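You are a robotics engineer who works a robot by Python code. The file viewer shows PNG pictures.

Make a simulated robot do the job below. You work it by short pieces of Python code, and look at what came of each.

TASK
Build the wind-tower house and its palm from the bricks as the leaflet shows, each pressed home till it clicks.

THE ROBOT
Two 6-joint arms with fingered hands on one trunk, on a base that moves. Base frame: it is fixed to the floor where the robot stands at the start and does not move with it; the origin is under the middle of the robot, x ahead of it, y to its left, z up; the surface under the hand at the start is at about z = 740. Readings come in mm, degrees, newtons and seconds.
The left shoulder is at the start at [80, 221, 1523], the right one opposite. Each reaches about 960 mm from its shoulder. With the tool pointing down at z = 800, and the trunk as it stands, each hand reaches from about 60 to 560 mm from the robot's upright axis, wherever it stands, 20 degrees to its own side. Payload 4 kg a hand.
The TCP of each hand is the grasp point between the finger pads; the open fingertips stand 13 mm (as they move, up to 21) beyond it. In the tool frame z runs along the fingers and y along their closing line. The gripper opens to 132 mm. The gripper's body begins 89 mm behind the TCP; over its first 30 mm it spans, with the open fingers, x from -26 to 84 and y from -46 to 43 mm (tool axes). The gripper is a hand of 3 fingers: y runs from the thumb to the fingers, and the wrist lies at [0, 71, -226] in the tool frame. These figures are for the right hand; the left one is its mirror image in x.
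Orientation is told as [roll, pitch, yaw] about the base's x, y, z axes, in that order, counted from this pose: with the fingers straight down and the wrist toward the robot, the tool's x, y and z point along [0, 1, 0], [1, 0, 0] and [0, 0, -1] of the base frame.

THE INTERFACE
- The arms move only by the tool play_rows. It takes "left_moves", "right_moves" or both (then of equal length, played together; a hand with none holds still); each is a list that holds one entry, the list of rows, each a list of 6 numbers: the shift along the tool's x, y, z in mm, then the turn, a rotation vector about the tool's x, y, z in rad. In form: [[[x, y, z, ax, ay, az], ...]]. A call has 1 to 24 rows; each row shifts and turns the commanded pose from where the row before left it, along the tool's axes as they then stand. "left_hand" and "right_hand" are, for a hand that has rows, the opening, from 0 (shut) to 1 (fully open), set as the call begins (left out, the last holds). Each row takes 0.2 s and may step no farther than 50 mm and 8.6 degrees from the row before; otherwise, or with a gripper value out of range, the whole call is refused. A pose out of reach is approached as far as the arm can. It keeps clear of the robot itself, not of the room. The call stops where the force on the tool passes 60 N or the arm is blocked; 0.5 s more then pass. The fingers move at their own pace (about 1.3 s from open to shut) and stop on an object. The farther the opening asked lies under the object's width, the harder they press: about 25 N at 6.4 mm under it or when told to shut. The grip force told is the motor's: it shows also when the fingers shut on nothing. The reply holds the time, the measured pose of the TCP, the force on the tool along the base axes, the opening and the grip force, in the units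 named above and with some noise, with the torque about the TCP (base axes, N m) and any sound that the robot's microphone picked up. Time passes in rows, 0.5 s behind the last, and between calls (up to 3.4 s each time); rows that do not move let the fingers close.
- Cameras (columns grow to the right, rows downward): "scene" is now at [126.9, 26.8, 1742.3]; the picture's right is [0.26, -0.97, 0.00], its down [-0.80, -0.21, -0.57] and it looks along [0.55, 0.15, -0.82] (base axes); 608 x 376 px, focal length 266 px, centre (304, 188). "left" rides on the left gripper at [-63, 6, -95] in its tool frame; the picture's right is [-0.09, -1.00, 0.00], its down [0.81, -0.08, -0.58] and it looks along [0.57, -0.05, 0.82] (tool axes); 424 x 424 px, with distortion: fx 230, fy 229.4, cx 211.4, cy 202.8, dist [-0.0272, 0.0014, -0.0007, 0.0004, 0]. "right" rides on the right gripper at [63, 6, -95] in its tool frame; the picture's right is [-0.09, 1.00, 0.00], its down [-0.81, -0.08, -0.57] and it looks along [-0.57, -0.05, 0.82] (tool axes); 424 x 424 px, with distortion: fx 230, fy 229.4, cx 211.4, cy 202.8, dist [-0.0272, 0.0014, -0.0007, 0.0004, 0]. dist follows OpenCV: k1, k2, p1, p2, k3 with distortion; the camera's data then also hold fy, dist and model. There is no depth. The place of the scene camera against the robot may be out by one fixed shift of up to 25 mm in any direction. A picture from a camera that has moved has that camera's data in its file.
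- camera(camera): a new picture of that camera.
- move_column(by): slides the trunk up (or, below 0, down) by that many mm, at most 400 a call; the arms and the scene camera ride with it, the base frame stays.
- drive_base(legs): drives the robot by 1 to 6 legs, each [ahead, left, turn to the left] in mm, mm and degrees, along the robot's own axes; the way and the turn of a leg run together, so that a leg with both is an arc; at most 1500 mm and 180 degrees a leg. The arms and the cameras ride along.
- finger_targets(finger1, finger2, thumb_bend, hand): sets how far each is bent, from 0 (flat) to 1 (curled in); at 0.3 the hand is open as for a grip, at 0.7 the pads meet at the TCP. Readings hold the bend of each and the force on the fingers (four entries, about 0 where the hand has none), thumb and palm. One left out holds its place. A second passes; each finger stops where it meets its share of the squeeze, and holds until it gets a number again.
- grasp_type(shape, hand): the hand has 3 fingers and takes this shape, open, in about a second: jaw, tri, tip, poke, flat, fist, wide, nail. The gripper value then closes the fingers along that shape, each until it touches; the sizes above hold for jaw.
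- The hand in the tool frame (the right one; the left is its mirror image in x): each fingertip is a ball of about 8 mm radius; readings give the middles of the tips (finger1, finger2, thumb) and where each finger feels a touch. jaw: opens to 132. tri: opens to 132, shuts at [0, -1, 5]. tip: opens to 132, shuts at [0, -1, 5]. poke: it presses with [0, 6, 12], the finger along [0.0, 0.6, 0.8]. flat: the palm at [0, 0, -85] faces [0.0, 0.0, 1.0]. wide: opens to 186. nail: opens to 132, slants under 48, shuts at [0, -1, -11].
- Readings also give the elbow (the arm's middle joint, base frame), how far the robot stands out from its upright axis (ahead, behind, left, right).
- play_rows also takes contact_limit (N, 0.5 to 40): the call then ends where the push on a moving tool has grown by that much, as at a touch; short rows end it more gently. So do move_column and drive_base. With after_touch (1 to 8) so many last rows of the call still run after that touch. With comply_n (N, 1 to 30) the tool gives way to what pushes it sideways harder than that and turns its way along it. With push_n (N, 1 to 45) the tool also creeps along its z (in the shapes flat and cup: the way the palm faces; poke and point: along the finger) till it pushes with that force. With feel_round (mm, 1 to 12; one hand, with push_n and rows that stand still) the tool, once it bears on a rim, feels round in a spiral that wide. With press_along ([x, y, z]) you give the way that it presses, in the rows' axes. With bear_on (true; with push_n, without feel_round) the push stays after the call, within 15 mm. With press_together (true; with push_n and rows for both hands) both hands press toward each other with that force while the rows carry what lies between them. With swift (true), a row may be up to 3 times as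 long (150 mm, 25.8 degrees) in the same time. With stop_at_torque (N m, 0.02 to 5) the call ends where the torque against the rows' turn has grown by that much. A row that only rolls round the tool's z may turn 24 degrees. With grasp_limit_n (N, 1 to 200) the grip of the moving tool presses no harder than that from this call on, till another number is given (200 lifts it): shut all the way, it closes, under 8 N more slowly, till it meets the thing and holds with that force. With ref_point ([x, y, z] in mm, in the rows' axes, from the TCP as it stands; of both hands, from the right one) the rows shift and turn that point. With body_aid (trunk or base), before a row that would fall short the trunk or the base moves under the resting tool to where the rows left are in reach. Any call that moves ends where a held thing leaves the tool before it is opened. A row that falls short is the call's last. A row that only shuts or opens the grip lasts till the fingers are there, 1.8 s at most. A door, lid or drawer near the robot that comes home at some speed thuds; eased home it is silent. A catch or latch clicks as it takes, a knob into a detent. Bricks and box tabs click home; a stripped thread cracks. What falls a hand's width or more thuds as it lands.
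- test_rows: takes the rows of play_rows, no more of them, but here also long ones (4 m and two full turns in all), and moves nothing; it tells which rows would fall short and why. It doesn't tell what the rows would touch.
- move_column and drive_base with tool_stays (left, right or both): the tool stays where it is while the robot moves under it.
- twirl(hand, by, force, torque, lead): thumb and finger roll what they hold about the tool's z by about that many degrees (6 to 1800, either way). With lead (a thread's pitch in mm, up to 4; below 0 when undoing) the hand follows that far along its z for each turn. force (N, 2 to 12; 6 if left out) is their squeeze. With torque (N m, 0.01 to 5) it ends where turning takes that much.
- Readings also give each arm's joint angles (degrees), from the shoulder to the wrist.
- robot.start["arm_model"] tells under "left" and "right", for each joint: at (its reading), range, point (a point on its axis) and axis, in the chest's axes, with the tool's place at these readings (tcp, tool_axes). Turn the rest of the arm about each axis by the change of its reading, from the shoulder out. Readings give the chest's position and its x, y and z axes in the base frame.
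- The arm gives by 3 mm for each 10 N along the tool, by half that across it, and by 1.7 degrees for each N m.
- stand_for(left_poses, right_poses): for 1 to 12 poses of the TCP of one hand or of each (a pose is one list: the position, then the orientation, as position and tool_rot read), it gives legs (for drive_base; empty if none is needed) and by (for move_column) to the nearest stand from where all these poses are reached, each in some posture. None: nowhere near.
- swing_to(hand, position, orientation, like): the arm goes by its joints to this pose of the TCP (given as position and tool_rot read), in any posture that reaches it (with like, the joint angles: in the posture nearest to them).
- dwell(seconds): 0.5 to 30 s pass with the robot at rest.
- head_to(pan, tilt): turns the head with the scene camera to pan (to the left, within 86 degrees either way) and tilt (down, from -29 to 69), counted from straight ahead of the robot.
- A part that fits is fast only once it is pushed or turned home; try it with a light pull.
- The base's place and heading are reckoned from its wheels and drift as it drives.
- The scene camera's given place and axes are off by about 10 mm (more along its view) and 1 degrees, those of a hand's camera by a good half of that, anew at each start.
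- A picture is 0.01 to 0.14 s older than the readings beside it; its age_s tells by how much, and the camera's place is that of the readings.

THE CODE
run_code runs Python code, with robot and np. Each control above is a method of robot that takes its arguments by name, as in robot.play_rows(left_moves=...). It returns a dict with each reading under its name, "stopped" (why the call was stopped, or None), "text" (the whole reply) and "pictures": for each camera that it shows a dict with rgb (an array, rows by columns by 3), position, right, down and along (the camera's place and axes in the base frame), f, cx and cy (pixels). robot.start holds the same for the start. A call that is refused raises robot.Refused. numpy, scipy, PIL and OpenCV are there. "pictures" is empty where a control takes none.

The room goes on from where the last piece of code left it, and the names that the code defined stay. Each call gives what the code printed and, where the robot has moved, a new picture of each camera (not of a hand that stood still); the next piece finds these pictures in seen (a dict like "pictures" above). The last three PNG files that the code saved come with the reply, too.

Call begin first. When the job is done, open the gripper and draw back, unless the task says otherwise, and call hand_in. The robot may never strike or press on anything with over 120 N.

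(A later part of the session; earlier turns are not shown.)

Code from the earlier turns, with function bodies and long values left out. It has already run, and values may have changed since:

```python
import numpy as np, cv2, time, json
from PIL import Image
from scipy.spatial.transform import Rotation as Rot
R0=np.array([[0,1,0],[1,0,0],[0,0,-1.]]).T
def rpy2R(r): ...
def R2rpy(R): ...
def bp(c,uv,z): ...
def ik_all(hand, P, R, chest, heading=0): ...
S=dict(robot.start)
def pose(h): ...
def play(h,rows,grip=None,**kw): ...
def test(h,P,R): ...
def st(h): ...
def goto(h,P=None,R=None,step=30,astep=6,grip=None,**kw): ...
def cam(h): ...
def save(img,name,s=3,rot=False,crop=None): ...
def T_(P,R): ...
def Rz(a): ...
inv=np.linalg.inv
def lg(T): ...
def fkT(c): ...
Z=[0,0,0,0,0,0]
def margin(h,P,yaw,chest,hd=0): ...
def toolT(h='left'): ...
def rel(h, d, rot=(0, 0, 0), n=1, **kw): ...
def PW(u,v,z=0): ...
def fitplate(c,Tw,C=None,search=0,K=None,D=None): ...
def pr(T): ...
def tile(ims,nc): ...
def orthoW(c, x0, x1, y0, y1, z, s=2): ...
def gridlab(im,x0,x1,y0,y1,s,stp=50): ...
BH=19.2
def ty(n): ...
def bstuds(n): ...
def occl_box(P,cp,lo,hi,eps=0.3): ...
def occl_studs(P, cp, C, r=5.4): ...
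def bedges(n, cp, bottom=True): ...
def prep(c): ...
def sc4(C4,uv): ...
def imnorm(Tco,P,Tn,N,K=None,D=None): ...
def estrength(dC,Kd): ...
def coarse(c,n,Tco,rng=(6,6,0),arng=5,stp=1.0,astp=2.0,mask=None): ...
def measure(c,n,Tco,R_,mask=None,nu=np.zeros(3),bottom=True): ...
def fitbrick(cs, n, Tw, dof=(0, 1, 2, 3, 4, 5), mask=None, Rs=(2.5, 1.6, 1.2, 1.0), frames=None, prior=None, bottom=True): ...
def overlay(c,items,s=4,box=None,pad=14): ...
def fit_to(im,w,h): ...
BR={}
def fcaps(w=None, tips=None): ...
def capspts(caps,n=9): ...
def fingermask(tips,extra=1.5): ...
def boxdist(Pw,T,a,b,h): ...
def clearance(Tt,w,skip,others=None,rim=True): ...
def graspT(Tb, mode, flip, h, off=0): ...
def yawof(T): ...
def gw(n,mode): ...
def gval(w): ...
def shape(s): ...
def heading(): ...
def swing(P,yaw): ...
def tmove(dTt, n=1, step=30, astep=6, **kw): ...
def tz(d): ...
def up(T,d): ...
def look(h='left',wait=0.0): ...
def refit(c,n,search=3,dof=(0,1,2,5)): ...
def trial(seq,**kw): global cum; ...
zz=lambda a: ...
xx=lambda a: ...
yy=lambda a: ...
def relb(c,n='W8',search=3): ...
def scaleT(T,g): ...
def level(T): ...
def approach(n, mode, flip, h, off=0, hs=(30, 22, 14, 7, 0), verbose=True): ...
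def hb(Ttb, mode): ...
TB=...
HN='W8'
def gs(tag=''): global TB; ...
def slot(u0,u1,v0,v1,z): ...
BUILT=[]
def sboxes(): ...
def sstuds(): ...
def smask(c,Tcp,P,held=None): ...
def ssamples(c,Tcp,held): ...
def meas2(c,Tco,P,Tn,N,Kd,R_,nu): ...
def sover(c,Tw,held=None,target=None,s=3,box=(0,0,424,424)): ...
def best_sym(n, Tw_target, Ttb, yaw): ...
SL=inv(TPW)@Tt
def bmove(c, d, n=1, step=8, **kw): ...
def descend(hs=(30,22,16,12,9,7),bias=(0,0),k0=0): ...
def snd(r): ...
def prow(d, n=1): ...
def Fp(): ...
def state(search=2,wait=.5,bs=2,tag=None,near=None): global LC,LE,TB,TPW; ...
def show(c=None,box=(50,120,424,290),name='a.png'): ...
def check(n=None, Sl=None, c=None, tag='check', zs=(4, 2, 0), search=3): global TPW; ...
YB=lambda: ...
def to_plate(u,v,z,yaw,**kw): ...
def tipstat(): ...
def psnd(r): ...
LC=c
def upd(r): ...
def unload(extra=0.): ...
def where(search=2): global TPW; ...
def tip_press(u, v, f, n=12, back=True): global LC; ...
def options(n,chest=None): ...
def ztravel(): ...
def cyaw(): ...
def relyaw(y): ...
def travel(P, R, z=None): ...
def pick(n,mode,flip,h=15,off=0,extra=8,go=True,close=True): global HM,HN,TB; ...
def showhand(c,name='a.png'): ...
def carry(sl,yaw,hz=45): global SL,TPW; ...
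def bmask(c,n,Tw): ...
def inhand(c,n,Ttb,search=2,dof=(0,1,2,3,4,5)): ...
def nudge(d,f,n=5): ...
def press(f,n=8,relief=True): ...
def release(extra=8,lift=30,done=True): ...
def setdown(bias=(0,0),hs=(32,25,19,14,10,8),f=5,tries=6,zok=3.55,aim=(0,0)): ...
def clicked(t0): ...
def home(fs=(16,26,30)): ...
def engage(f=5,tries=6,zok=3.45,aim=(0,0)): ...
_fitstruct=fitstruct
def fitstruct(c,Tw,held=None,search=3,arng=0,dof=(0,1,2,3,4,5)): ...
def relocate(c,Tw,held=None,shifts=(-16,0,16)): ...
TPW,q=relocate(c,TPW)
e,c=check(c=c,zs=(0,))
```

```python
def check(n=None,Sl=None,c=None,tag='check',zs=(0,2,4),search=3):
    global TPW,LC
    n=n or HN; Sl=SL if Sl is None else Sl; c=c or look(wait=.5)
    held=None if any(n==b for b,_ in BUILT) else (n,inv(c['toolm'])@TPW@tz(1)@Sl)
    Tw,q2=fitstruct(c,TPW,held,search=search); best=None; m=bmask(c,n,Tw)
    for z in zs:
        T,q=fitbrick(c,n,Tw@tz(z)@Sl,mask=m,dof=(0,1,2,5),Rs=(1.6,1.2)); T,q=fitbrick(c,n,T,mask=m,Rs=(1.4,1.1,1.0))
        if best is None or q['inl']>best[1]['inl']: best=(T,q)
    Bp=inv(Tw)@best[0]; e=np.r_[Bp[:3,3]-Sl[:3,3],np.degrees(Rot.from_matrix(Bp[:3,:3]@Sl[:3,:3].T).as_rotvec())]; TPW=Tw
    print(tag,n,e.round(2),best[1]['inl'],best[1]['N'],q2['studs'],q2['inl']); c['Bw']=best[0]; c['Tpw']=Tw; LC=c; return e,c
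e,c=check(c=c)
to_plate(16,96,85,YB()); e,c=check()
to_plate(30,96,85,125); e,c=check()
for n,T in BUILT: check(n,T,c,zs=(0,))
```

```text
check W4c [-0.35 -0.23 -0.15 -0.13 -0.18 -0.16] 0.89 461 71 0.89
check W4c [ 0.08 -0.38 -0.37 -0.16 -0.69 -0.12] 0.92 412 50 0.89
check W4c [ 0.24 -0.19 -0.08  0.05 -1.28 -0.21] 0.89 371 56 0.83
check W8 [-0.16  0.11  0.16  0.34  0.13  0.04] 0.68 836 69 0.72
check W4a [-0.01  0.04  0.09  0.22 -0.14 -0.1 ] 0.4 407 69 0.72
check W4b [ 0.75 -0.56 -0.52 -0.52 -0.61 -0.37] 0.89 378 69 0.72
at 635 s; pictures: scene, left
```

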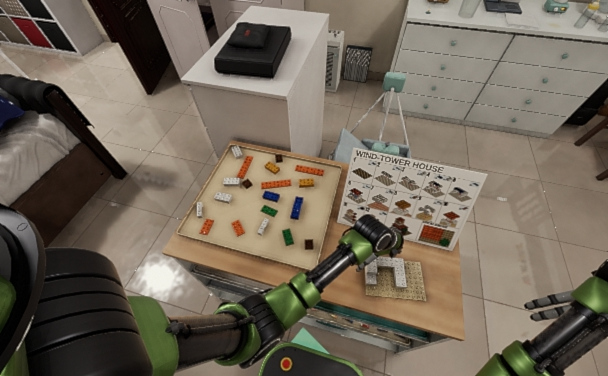

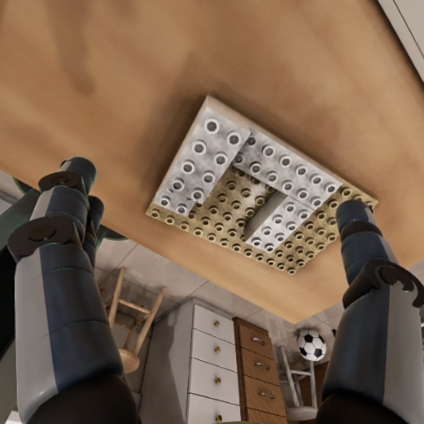

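```python
to_plate(24,96,75,YB()); play('left',[Z]*8,grip=0)
t0=S['time_s']; tip_press(25,95,30); print(clicked(t0))
```

```text
>> 649.0 heard: click
press 25 95 30 [-6.4, 4.8, 29.7] [0.0, 0.06, 0.01] [0.0, 0.0]
check W4c [ 0.02 -0.35  0.21 -0.69  0.65 -0.07] 0.84 155 39 0.91
   tcp [25.1 95.1 54.1]
True
at 650 s; pictures: scene, left
```

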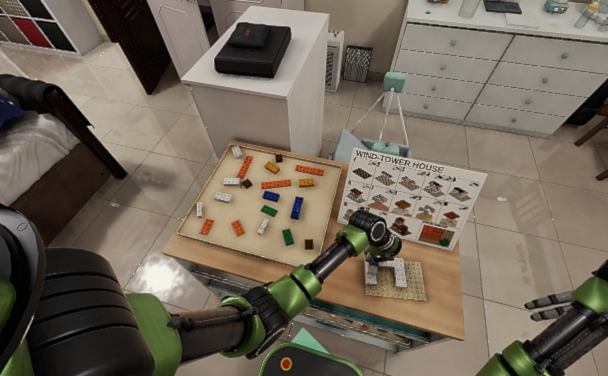

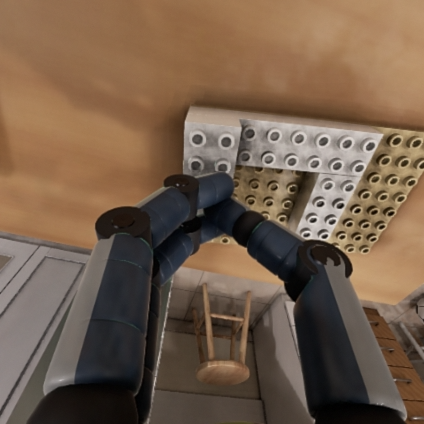

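```python
BUILT.append((HN,SL.copy()))
ROLL=0.
def graspT(Tb,mode,flip,h,off=0):
    yaw=(90 if mode=='w' else 0)+180*flip
    R=Rz(yaw)@R0
    return Tb@T_(np.array([0,0,h])+R[:,0]*off,R)@T_([0,0,0],Rot.from_euler('x',-ROLL,degrees=True).as_matrix())@tz(-4.4)
def j7sign(P,R):
    sol=[a for a in ik_all('left',P,R,S['chest position'],heading()) if a[0][4]<0]
    if not sol: raise RuntimeError('no IK for %s'%np.round(P))
    return np.sign(sol[0][0][5]),sol[0]
def travel(P,R,z=None):
    P=np.array(P,float); z=max(z or ztravel(),P[2]); P0,Ra=pose('left'); sg,sol=j7sign(P,R)
    if P0[2]<z-8: goto('left',[P0[0],P0[1],z],Ra,step=20)
    P0,Ra=pose('left'); way=[]; s0=np.sign(S['left_joint angles'][6])
    if (P0[1]-60)*(P[1]-60)<0:
        if P0[1]>60 and P0[0]>790: way.append([770,max(P0[1]-60,190),z])
        if P[1]>60 and P[0]>790: way.append([770,max(P[1]-60,190),z])
    if s0!=sg:
        W=[min(S['chest position'][0]+520,770),S['chest position'][1]+240,z+50]; print('  swing',cyaw(),'->',R2rpy(R)[2].round())
        goto('left',W,[0,0,float(s0*120)]); swing(W,float(sg*120)); way=[]
    for w in way: goto('left',w,[0,0,float(sg*125)])
    t=test('left',[P[0],P[1],z],R)
    if 'every row' not in t: raise RuntimeError(t)
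    r=goto('left',[P[0],P[1],z],R)
    if z>P[2]+1: r=goto('left',P,R,step=20)
YAf=lambda: relyaw(YB()+90)
ROLL=3.5; c=pick('B4','w',0,h=16); showhand(c)
```

```text
B4 [900.11 341.79 764.79] 178 [(8.8, 'G4a'), (15.5, 'O8b')]
  at grasp [-0.31 -2.21  0.27  0.11  0.06  0.29] 0.82
  shut [ 0.01 -0.65 19.8   5.3   0.56  0.39] 0.81 w 24.6 gf 25.1 ff [11.1, 11.2, 0.1, 0.0, 22.1, 0.1] [ 19.    5.4  18.7   5.2 -18.1   1.9] touch [[-12.4, 15.7, 2.9], [11.8, 15.6, 3.1], [0.0, -15.4, 3.6]] F [0.0, -0.8, 0.3]
  lifted [ 0.06 -0.68 19.86  5.36  0.55  0.37] 0.79 w 24.6 gf 25.2 ff [11.1, 11.1, 0.0, 0.1, 22.1, 0.0] [ 19.    5.4  18.7   5.2 -18.1   1.9] touch [[-12.0, 16.1, 3.7], [12.4, 16.4, 3.7], [0.1, -14.3, 2.9]] F [-0.7, -0.1, 0.1]
at 670 s; pictures: scene, left, a.png
```

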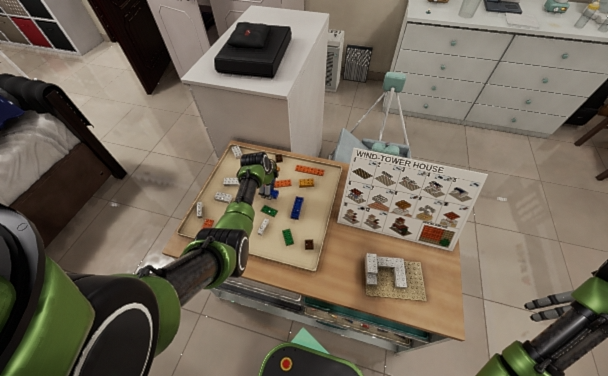

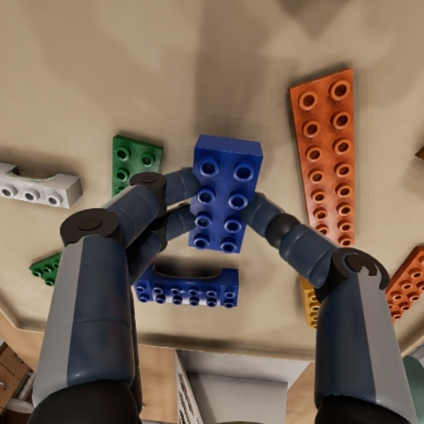

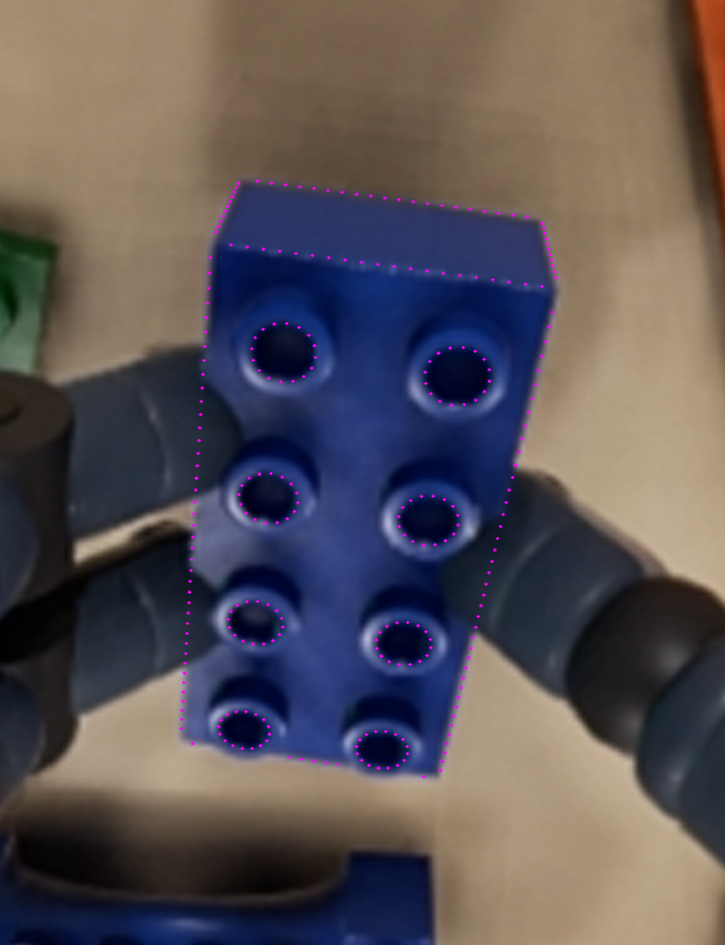

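```python
c=carry(slot(2,6,6,8,BH),YAf())
Image.fromarray(sover(c,TPW,(HN,TB),(HN,SL),s=3,box=(0,0,424,340))).save('a.png')
```

```text
swing 178.4 -> -169.0
Traceback (most recent call last):
  File "code79", line 2, in <module>
    c=carry(slot(2,6,6,8,BH),YAf())
  File "code68", line 6, in carry
    travel(up(G,hz)[:3,3],G[:3,:3]); st('left')
    ~~~~~~^^^^^^^^^^^^^^^^^^^^^^^^^
  File "code78", line 21, in travel
    goto('left',W,[0,0,float(s0*120)]); swing(W,float(sg*120)); way=[]
                                        ~~~~~^^^^^^^^^^^^^^^^^
  File "code37", line 47, in swing
    return upd(robot.swing_to(hand='left',position=[float(x) for x in P],orientation=[0,0,float(yaw)],like=[float(x) for x in like]))
               ~~~~~~~~~~~~~~^^^^^^^^^^^^^^^^^^^^^^^^^^^^^^^^^^^^^^^^^^^^^^^^^^^^^^^^^^^^^^^^^^^^^^^^^^^^^^^^^^^^^^^^^^^^^^^^^^^^^^^
Refused: it found no way there; nothing moved
at 673 s; pictures: scene, left
```

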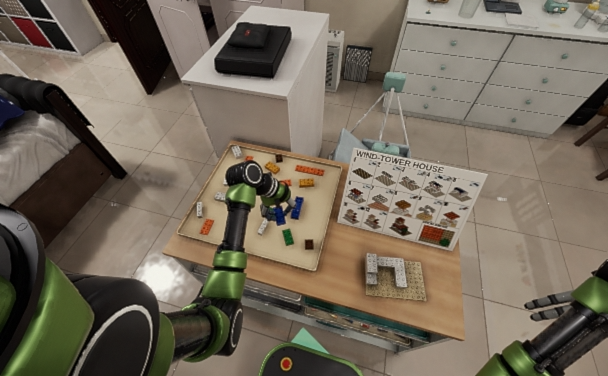

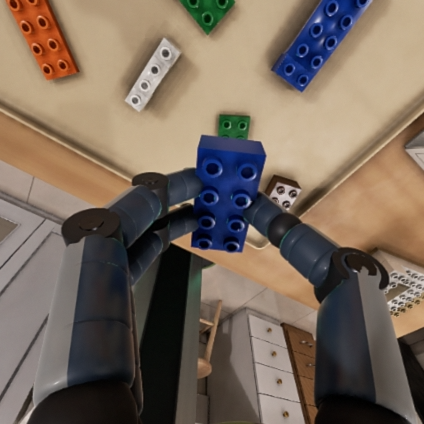

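```python
def turnround(W,s0):
    for yaw,tilt in ((90,10),(45,24),(0,30),(-45,24),(-90,10),(-120,0)):
        R=Rot.from_euler('y',-tilt,degrees=True).as_matrix()@rpy2R([0,0,yaw*s0])
        t=test('left',W,R)
        if 'every row' not in t: raise RuntimeError(t)
        goto('left',W,R)
def travel(P,R,z=None):
    P=np.array(P,float); z=max(z or ztravel(),P[2]); P0,Ra=pose('left'); sg,sol=j7sign(P,R)
    if P0[2]<z-8: goto('left',[P0[0],P0[1],z],Ra,step=20)
    P0,Ra=pose('left'); way=[]; s0=np.sign(S['left_joint angles'][6])
    if (P0[1]-60)*(P[1]-60)<0:
        if P0[1]>60 and P0[0]>790: way.append([770,max(P0[1]-60,190),z])
        if P[1]>60 and P[0]>790: way.append([770,max(P[1]-60,190),z])
    if s0!=sg:
        W=[S['chest position'][0]+560,S['chest position'][1]+222,max(z,880)]; print('  turn',cyaw(),'->',R2rpy(R)[2].round())
        if W[1]<190: raise RuntimeError('too near the leaflet')
        goto('left',W,[0,0,float(s0*120)]); turnround(W,s0); way=[]
    for w in way: goto('left',w,[0,0,float(sg*125)])
    t=test('left',[P[0],P[1],z],R)
    if 'every row' not in t: raise RuntimeError(t)
    r=goto('left',[P[0],P[1],z],R)
    if z>P[2]+1: r=goto('left',P,R,step=20)
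c=carry(slot(2,6,6,8,BH),YAf())
Image.fromarray(sover(c,TPW,(HN,TB),(HN,SL),s=3,box=(0,0,424,340))).save('a.png')
```

```text
turn 119.6 -> -169.0
left P [746.5, -128.7, 829.2] rot [-0.9, -5.7, -169.4] F [-0.5, -0.3, -0.2] w 23.7 gf 25.1 q [-44, 25, 0, 64, -30, -71, -121] stop None
  over [ 0.03 -1.13 20.14  2.16  0.55  0.4 ] 0.79 w 23.7 gf 25.1 ff [10.8, 10.6, 0.0, 0.1, 21.5, 0.1] [ 17.2   4.3  18.1   4.  -18.9   2.8] touch [[-12.4, 15.1, 3.5], [12.2, 15.2, 3.7], [0.2, -16.8, 4.3]] F [-0.5, -0.3, -0.2]
  plate [623.46 -86.46 745.52   0.02   0.05 -79.75] {'studs': 26, 'mad': 0.18, 'inl': 0.84} moved [ 1.  -0.8  0.4 -0.   0.1 -0.1]
at 690 s; pictures: scene, left, a.png
```

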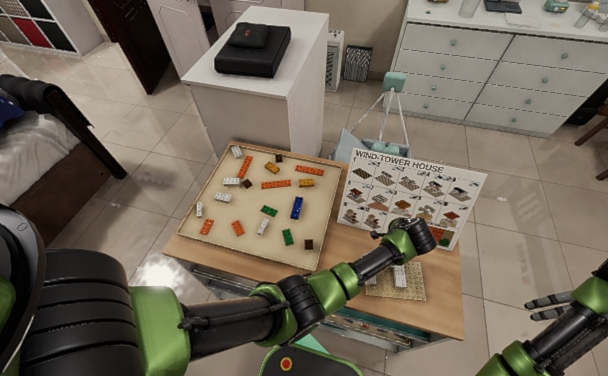

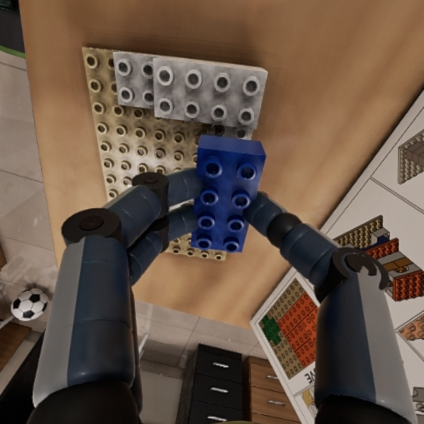

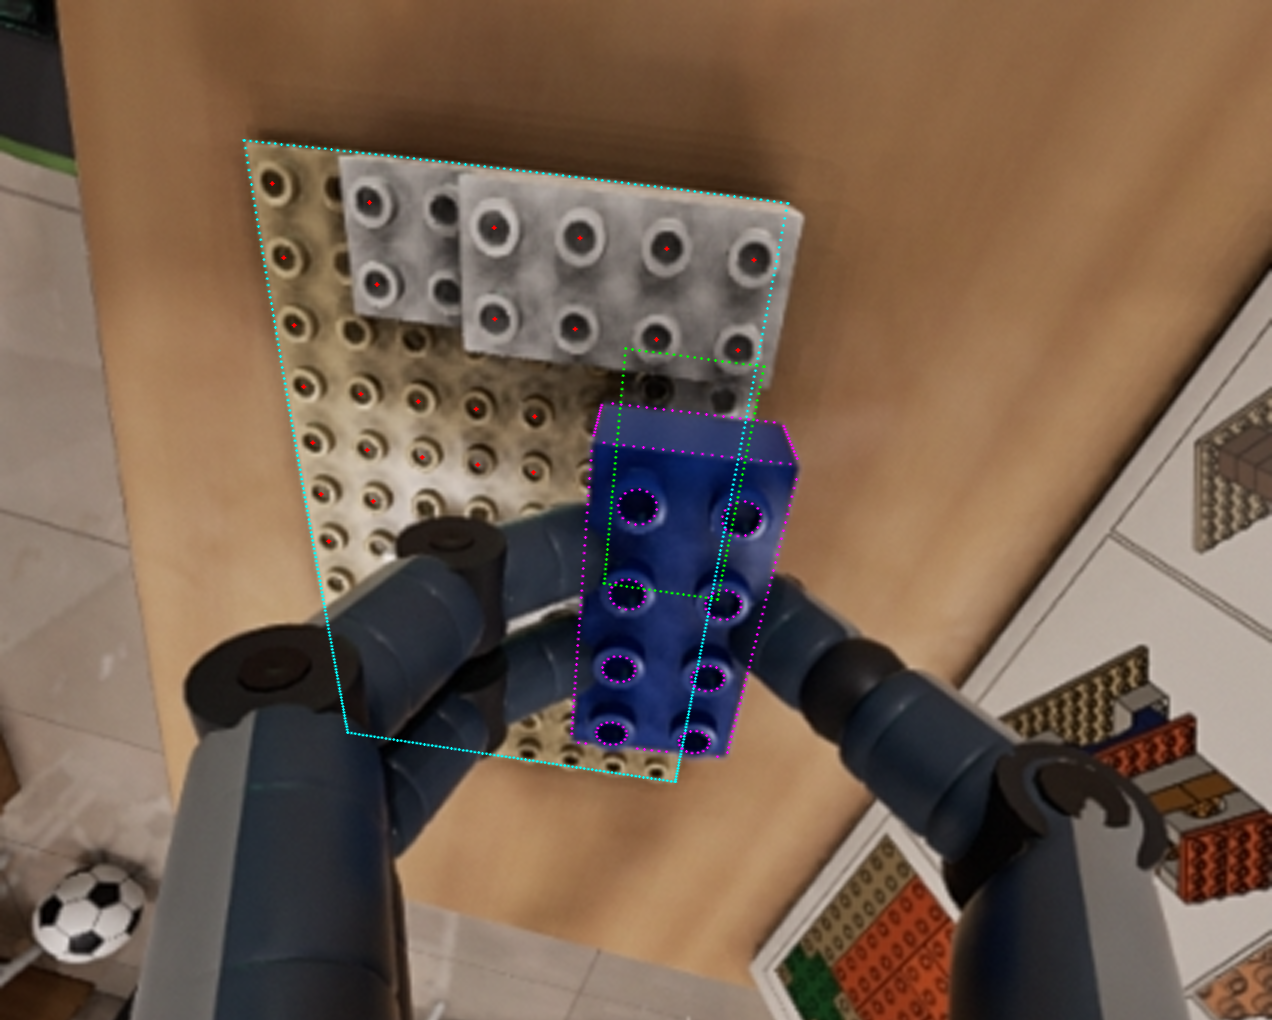

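```python
if setdown(bias=(1.6,0),aim=(.2,0)): print('home',home())
show(box=(60,60,360,290))
```

```text
None err [-1.    0.31 43.22 -3.31  0.34 -0.08] hand [ 0.03 -1.03 20.11  2.36  0.5   0.38] 0.82 26 0.83 Fp [-0.2  0.4 -0.4]
  32 err [ 0.75  0.08 32.54  0.16  0.25 -0.02] hand [-0.1  -1.04 19.98  2.39  0.41  0.38] 0.84 29 0.81 Fp [-0.2 -0.5 -0.1]
  25 err [ 2.21  0.46 25.24  0.03 -0.25 -0.03] hand [-0.04 -1.   20.03  2.29  0.45  0.39] 0.86 28 0.79 Fp [ 0.1 -0.1 -0. ]
  19 err [ 2.38 -0.24 18.75  0.04 -0.3  -0.03] hand [ 0.05 -1.01 20.12  2.29  0.53  0.4 ] 0.84 32 0.8 Fp [-0.3 -0.4 -0. ]
  14 err [ 1.05 -0.35 14.4  -0.   -0.29  0.01] hand [-0.02 -1.   20.06  2.29  0.5   0.36] 0.82 31 0.8 Fp [ 0.1 -0.1 -0.2]
  10 err [ 1.04 -0.14 11.55  0.07  0.36 -0.03] hand [-0.06 -1.08 20.04  2.48  0.41  0.39] 0.83 30 0.8 Fp [ 0.2 -0.1  0.2]
  end 8 err [ 1.27 -0.46  9.75 -0.    0.27 -0.02] hand [-0.04 -1.04 20.03  2.38  0.5   0.39] 0.81 30 0.8 Fp [-0.  -0.1 -0.1]
  low err [ 0.4   0.17  6.7  -0.09 -0.17 -0.01] hand [-0.07 -1.   20.    2.31  0.54  0.37] 0.84 34 0.83 Fp [ 0.2  0.1 -0.1]
  touch err [ 0.1  -0.15  3.15  0.1  -0.35  0.01] hand [-0.03 -0.89 19.64  2.4   0.6   0.46] 0.85 31 0.8 Fp [ 0.1 -0.3  5.5]
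  16N err [-0.08 -0.17  2.89  0.44  0.27  0.04] hand [-0.55 -0.31 18.65  2.7  -0.06  0.43] 0.86 31 0.79 Fp [-3.7 -1.2 15.2]
  26N err [-0.2  -0.05  0.44  1.01 -0.08  0.07] hand [-0.74  0.74 16.86  3.15  0.17  0.41] 0.86 30 0.82 Fp [-4.6 -0.2 24.5]
  >> 709.2 heard: click
  30N err [-0.12 -0.07  0.05  0.08 -0.16  0.02] hand [-0.72  1.42 15.89  2.16  0.13  0.49] 0.88 31 0.83 Fp [-4.1 -0.4 29. ]
home True
at 710 s; pictures: scene, left, a.png
```

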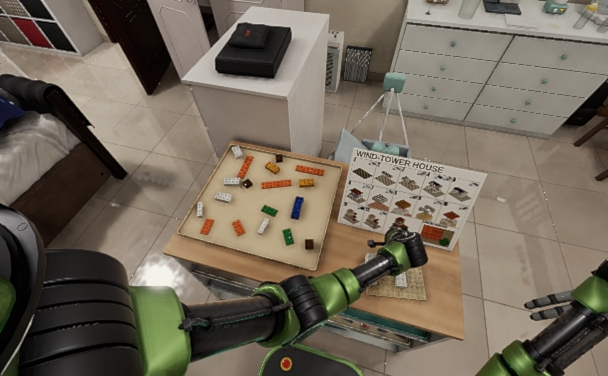

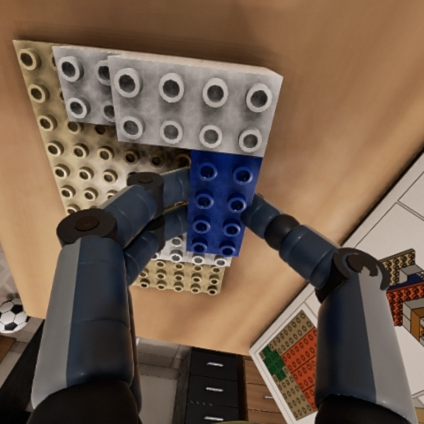

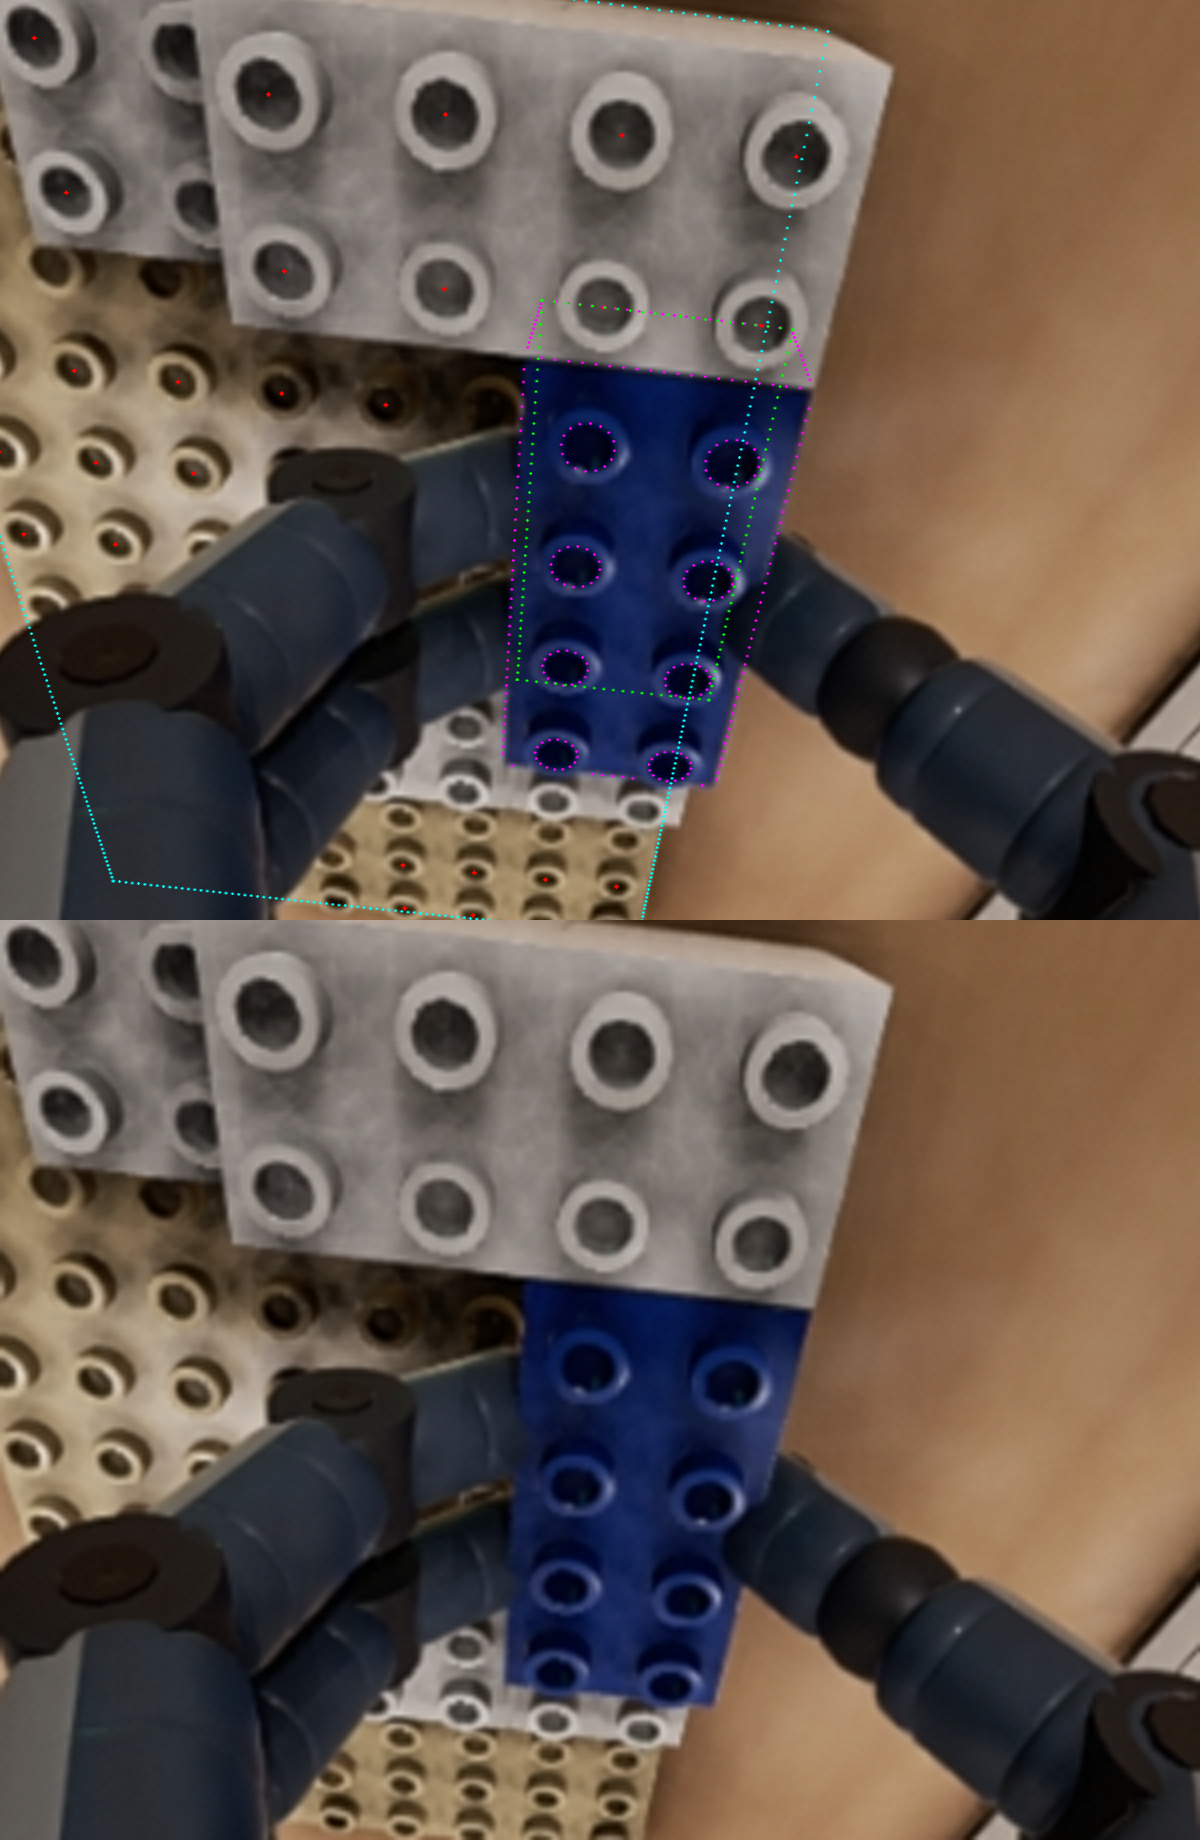

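```python
def release(extra=8,lift=26,done=True):
    w=gw(HN,HM)
    play('left',[Z]*8,push_n=1.5)
    play('left',[Z]*4,grip=gval(w-3)); rel('left',[0,0,5],n=2,contact_limit=5)
    play('left',[Z]*2,grip=gval(w+extra)); r=rel('left',[0,0,lift],n=4,contact_limit=5)
    if r['stopped']: print('STOP',r['stopped'])
    T0=TPW.copy(); e,c=check(zs=(0,2)); print('  plate moved',lg(inv(T0)@TPW).round(1))
    if done: BUILT.append((HN,SL.copy()))
    return c
release(); rel('left',[0,0,60],n=3)
ch=np.array(S['chest position']); Pr=ch+[110,-640,-330]
print(ik_all('right',Pr,rpy2R([0,0,40]),ch)); print(test('right',ch+[300,-600,-350],rpy2R([0,0,70])))
goto('right',ch+[300,-600,-350],[0,0,70],grip=.2); print(test('right',Pr,rpy2R([0,0,40]))); goto('right',Pr,[0,0,40]); st('right'); print(S['stands out'],S['right_elbow'])
r=upd(robot.head_to(pan=0,tilt=69)); c=cam('scene'); save(c['rgb'],'a.png',2.5); cs_=c
```

```text
check B4 [-0.11 -0.29  0.11 -0.44 -0.27  0.03] 0.89 368 35 0.82
  plate moved [-3.3 -2.8 -1.   0.1  0.1  0.1]
[(array([  77.,   16.,  126.,  -40., -115., -142.]), 0), (array([ 77.,  16., 126., 140., 115.,  38.]), 0)]
every row is in reach
right fingertips at the last pose, as now bent (base frame): [[548.0, -517.0, 1074.0], [570.0, -525.0, 1074.0], [508.0, -661.0, 1075.0]]
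every row is in reach
right fingertips at the last pose, as now bent (base frame): [[354.0, -609.0, 1092.0], [370.0, -628.0, 1092.0], [329.0, -646.0, 1093.0]]
right P [346.3, -633.1, 1096.7] rot [-0.1, -0.4, 40.1] F [-0.1, -0.7, 0.2] w 25.6 gf 0.1 q [77, 16, 0, 126, -39, -115, -142] stop None
[584.0, 290.0, 319.0, 692.0] [342.0, -348.5, 1079.8]
at 724 s; pictures: scene, right, left, a.png
```

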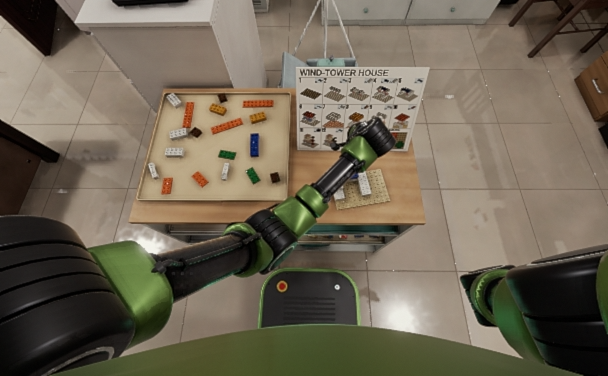

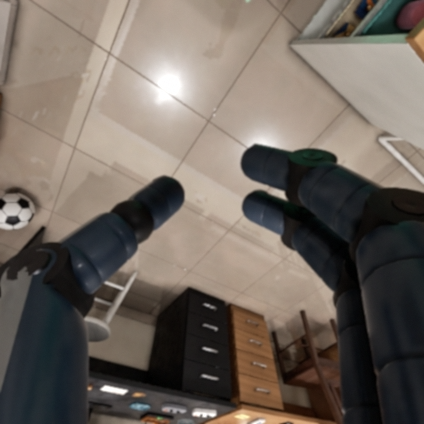

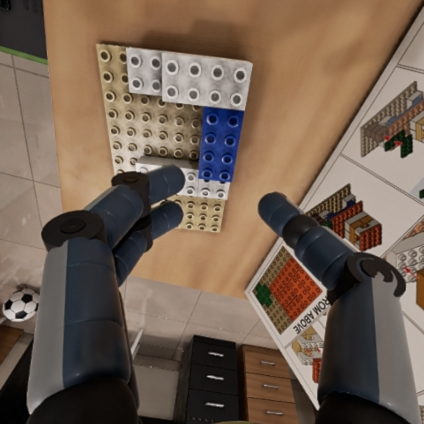

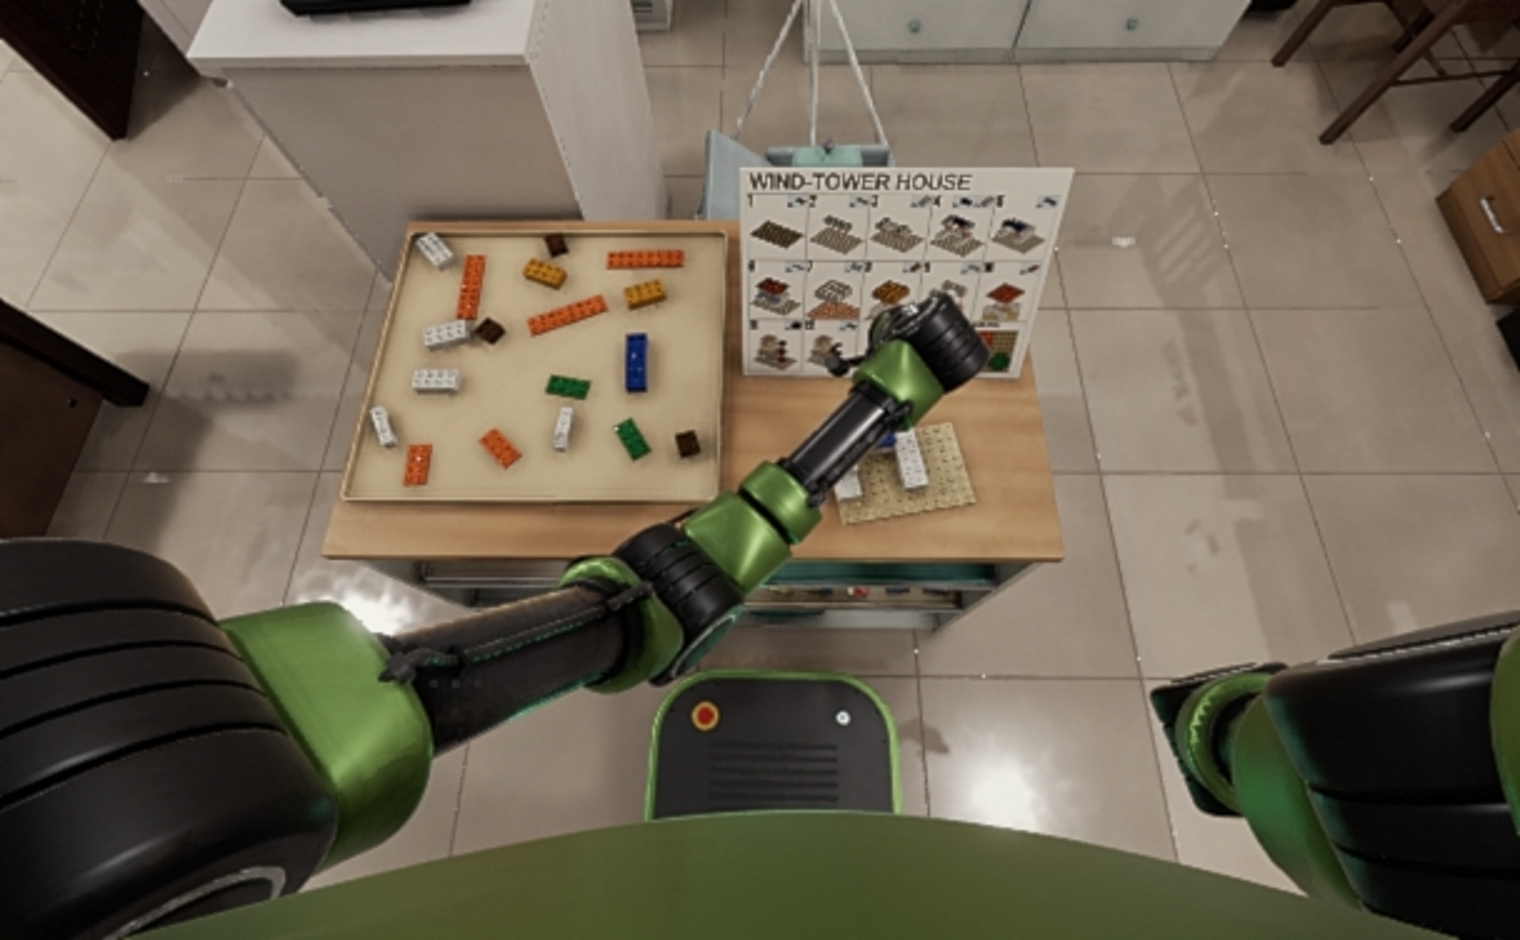

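```python
print(cs_['position'],bp(cs_,[(770/2.5,558/2.5)],740),bp(cs_,[(900/2.5,630/2.5)],0),[bp(cs_,[(770/2.5,671/2.5)],z)[0].round() for z in (100,200,300,400)],bp(cs_,[(850/2.5,605/2.5)],300))
def ikfast(P,R,ch):
    # margin (deg) and elbow angle, from the wrist's distance first
    Pw=np.array(P)+R@np.array([0,71,-226.]); d=np.linalg.norm(Pw-(np.array(ch)+[75,219,0]))
    if d>716: return None
    s=[a for a in ik_all('left',P,R,ch) if a[0][4]<0]
    return (s[0][1],s[0][0].astype(int).tolist()) if s else None
def stands(n,mode,flip,h=15,xs=(290,),ys=(0,150,300,400),zs=(1430,1330,1230)):
    G=graspT(BR[n],mode,flip,h); out=[]
    for x in xs:
        for y in ys:
            for z in zs:
                a=ikfast(G[:3,3],G[:3,:3],[x,y,z])
                if a and a[0]>5:
                    b=ikfast(G[:3,3]+[0,0,90],G[:3,:3],[x,y,z])
                    if b: out.append((min(a[0],b[0]),x,y,z,a[1][5]))
    out.sort(reverse=True); print(n,mode,flip,round(yawof(G)),clearance(G,gw(n,mode)+4,n)[0],out[:4])
ROLL=0
for a in [('W4d','e',1),('W4d','e',0),('W4d','w',0),('W4e','w',1),('W4e','e',1),('W4f','w',0),('W4f','e',1),('O8c','w',1),('O8a','e',1),('O8b','e',1),('Y4a','e',1),('Y4a','w',0),('Y4b','e',1),('Y4b','w',1),('N2c','w',0),('N2c','e',1),('N2b','e',1)]: stands(*a)
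```

```text
[ 335.     5.6 1627.8] [[550.359  -6.313 740.   ]] [[ 553.484 -327.208    0.   ]] [array([451., -14., 100.]), array([444., -12., 200.]), array([436., -11., 300.]), array([429., -10., 400.])] [[ 561.899 -170.411  300.   ]]
W4d e 1 -89 (43.2, 'rim') [(40, 290, 0, 1430, -99), (27, 290, 150, 1430, -91), (27, 290, 0, 1330, -113), (15, 290, 300, 1430, -78)]
W4d e 0 91 (33.9, 'A4b') [(22, 290, 400, 1430, 86), (14, 290, 300, 1430, 77), (10, 290, 400, 1330, 98), (7, 290, 150, 1430, 61)]
W4d w 0 -179 (23.9, 'W4e') [(34, 290, 0, 1430, 128), (27, 290, 0, 1330, 139), (21, 290, 0, 1230, 145), (16, 290, 150, 1430, 151)]
W4e w 1 -164 (8.6, 'O8a') [(25, 290, 400, 1430, -138), (19, 290, 400, 1330, -147), (15, 290, 400, 1230, -153), (12, 290, 300, 1430, -155)]
W4e e 1 106 (-1.7, 'N2b') [(36, 290, 400, 1430, 92), (29, 290, 300, 1430, 83), (23, 290, 400, 1330, 106), (17, 290, 300, 1330, 97)]
W4f w 0 132 (9.9, 'rim') []
W4f e 1 -138 (-1.9, 'rim') [(26, 290, 300, 1230, -128)]
O8c w 1 -179 (11.4, 'Y4b') [(7, 290, 150, 1230, -162)]
O8a e 1 -178 (-3.1, 'W4e') [(17, 290, 0, 1230, 150), (6, 290, 400, 1330, -162), (5, 290, 150, 1330, 164), (4, 290, 400, 1230, -166)]
O8b e 1 113 (12.3, 'Y4b') [(37, 290, 400, 1330, 120), (36, 290, 300, 1330, 115), (31, 290, 400, 1230, 131), (26, 290, 150, 1330, 104)]
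Y4a e 1 -113 (25.8, 'O8b') [(33, 290, 0, 1230, -115), (24, 290, 150, 1230, -105)]
Y4a w 0 157 (6.0, 'N2c') [(32, 290, 0, 1230, 134), (23, 290, 150, 1330, 141), (18, 290, 150, 1230, 150), (7, 290, 300, 1330, 160)]
Y4b e 1 110 (14.2, 'O8b') [(37, 290, 300, 1230, 124), (32, 290, 150, 1330, 105), (28, 290, 0, 1330, 94), (25, 290, 150, 1230, 117)]
Y4b w 1 -160 (26.9, 'O8c') [(37, 290, 300, 1230, -124), (31, 290, 150, 1330, -133), (25, 290, 150, 1230, -141), (16, 290, 0, 1330, -151)]
N2c w 0 115 (2.9, 'rim') []
N2c e 1 -155 (-7.2, 'rim') []
N2b e 1 -123 (7.3, 'W4e') [(44, 290, 150, 1430, -109), (37, 290, 300, 1430, -94), (32, 290, 150, 1330, -122), (30, 290, 0, 1330, -135)]
at 724 s; pictures: none, as the robot has not moved
```

```python
upd(robot.head_to(pan=10,tilt=62))
goto('left',[700,0,900],[0,0,-140])
r=upd(robot.drive_base(legs=[[65,0,0]],contact_limit=10)); print(r['stopped'],S['robot x, y, heading'],S['chest position'])
ROLL=1.8; c=pick('W4d','e',1,h=15.5); showhand(c)
```

```text
None [295.2, 10.3, -0.2] [300.7, 6.3, 1427.6]
W4d [841.35 529.21 764.3 ] -89 [(40.8, 'rim'), (42.8, 'A4b')]
  at grasp [ 1.09 -2.13 -0.8   0.31 -0.   -0.  ] 0.84
  shut [ 1.42  0.22 18.38  2.5   0.67  0.12] 0.82 w 57.3 gf 25.5 ff [13.0, 12.8, 0.1, 0.0, 25.7, 0.1] [ 38.4   5.5  37.9   4.4 -36.9   4.2] touch [[-11.9, 32.0, 4.8], [12.5, 32.1, 5.4], [0.0, -31.0, 3.6]] F [-0.5, 0.3, 0.1]
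  lifted [ 1.56  0.17 18.42  2.59  0.92 -0.01] 0.85 w 57.3 gf 24.7 ff [13.0, 12.8, 0.1, 0.0, 25.6, 0.1] [ 38.4   5.5  37.9   4.4 -36.9   4.2] touch [[-12.5, 31.4, 4.5], [12.2, 31.5, 5.7], [-0.5, -31.1, 4.7]] F [0.2, 0.4, -0.7]
at 747 s; pictures: scene, right, left, a.png
```

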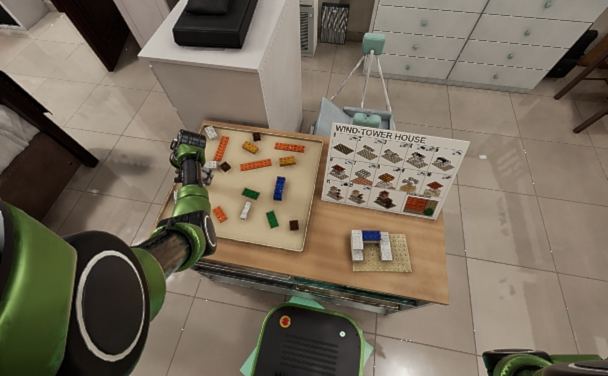

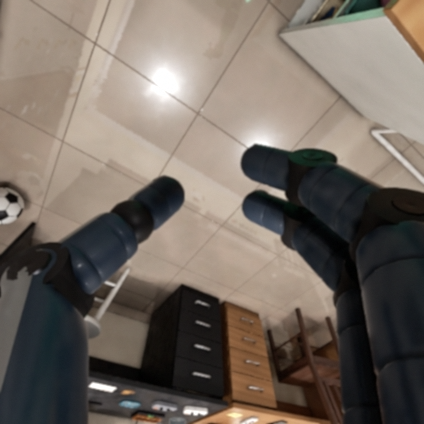

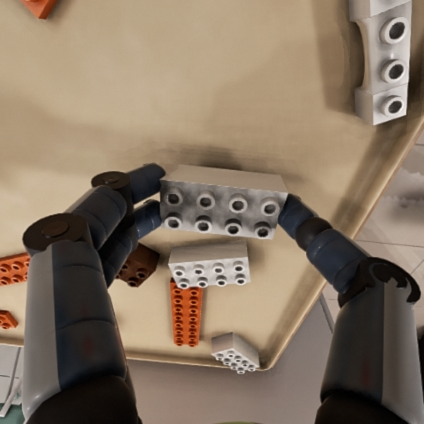

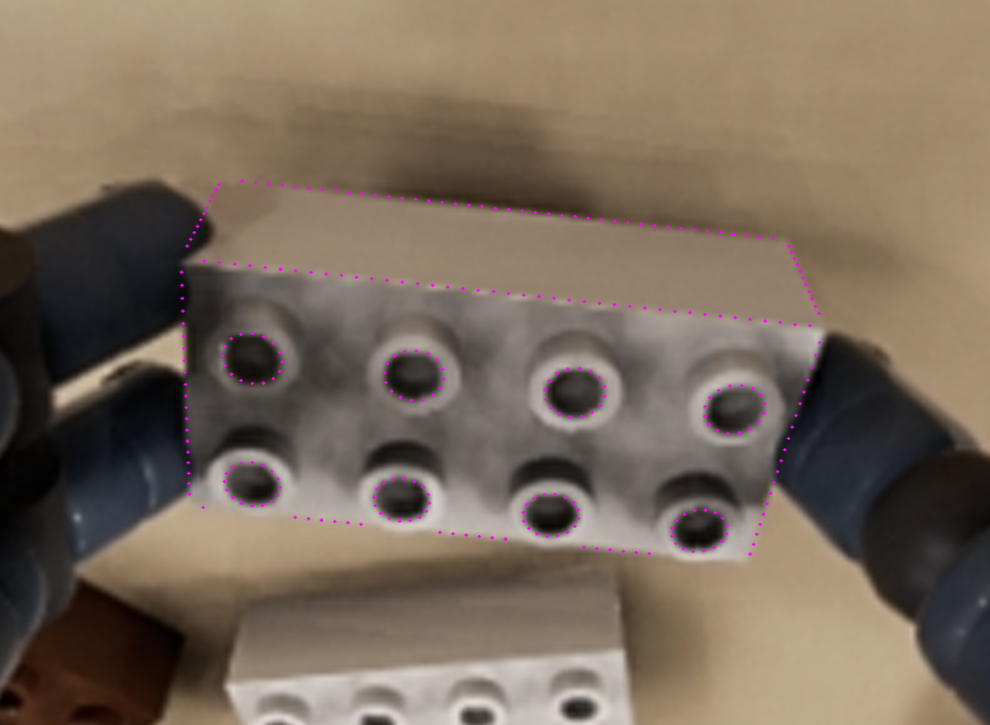

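```python
c=carry(slot(6,8,4,8,BH),YAf())
Image.fromarray(sover(c,TPW,(HN,TB),(HN,SL),s=3,box=(0,0,424,340))).save('a.png')
if setdown(bias=(1.6,0),aim=(.3,0)): print('home',home(fs=(16,25)))
print(S['left_finger forces'],S.get('left_touch'),S['left_ft_torque'])
```

```text
left P [738.0, -176.8, 825.9] rot [-0.9, -2.5, -170.0] F [0.2, 0.2, -0.4] w 57.3 gf 25.4 q [-54, 21, 0, 69, -35, -75, -111] stop None
  over [ 1.73  0.2  18.51  2.4   0.9   0.13] 0.84 w 57.3 gf 25.4 ff [12.8, 12.6, 0.0, 0.0, 25.4, 0.0] [ 38.4   5.5  37.9   4.4 -36.9   4.2] touch [[-12.2, 31.8, 5.3], [11.6, 31.2, 5.4], [0.3, -31.6, 4.7]] F [0.2, 0.2, -0.4]
  plate [621.89 -85.35 745.89  -0.12   0.03 -79.9 ] {'studs': 41, 'mad': 0.2, 'inl': 0.86} moved [ 1.7  0.5  1.  -0.3 -0.1  0. ]
  None err [-0.48  1.3  42.62  0.03 -0.04 -0.27] hand [ 1.73  0.2  18.52  2.4   0.92  0.13] 0.84 41 0.85 Fp [-0.2  0.7  0. ]
  32 err [-0.01  0.24 31.69 -0.11  0.29  0.21] hand [ 1.59  0.2  18.47  2.42  0.68  0.14] 0.84 35 0.83 Fp [-0.1 -0.3  0.6]
  25 err [ 0.04 -0.37 25.18 -0.05  0.34  0.23] hand [ 1.57  0.18 18.48  2.46  0.63  0.1 ] 0.86 35 0.82 Fp [-0.3  0.   0.2]
  19 err [ 1.05  0.25 20.12 -0.35  0.3  -0.32] hand [ 1.66  0.24 18.47  2.32  0.78  0.17] 0.85 34 0.83 Fp [-0.  -0.1 -0.3]
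  14 err [ 1.75 -0.36 13.74 -0.44 -0.15 -0.32] hand [ 1.68  0.24 18.49  2.32  0.81  0.17] 0.87 34 0.83 Fp [ 0.4 -0.5 -0.3]
  10 err [ 0.61 -0.44 11.    0.03 -0.08  0.18] hand [ 1.61  0.2  18.41  2.29  0.77  0.16] 0.86 39 0.82 Fp [-0.1  0.3 -0.5]
  end 8 err [ 1.51 -0.    8.31 -0.16 -0.16  0.09] hand [ 1.68  0.08 18.43  2.07  0.82  0.26] 0.87 39 0.82 Fp [ 0.3 -0.3 -0.1]
  low err [ 0.42 -0.27  6.38 -0.04  0.05  0.19] hand [ 1.56  0.01 18.4   2.23  0.63  0.13] 0.86 39 0.83 Fp [-0.1 -0.6 -0.3]
  touch err [ 0.4   0.05  3.2  -0.15 -0.01  0.02] hand [ 1.62  0.05 18.1   2.04  0.57  0.23] 0.86 39 0.81 Fp [-0.3  0.   4.3]
  16N err [ 0.39  0.06  2.9  -0.17  0.14 -0.04] hand [ 1.33  0.42 17.13  1.87  0.33  0.28] 0.83 39 0.79 Fp [-3.2 -1.2 15.8]
  25N err [0.52 0.08 0.81 0.45 0.6  0.03] hand [ 1.29  0.56 16.48  2.76 -0.05  0.13] 0.81 39 0.8 Fp [-4.7 -0.2 25.7]
home False
[14.3, 20.9, 0.0, 0.1, 28.1, 0.0] [[-11.6, 32.8, 4.5], [11.2, 35.4, 7.3], [0.3, -30.7, 2.7]] [-0.06, 0.26, -0.04]
at 773 s; pictures: scene, left, a.png
```

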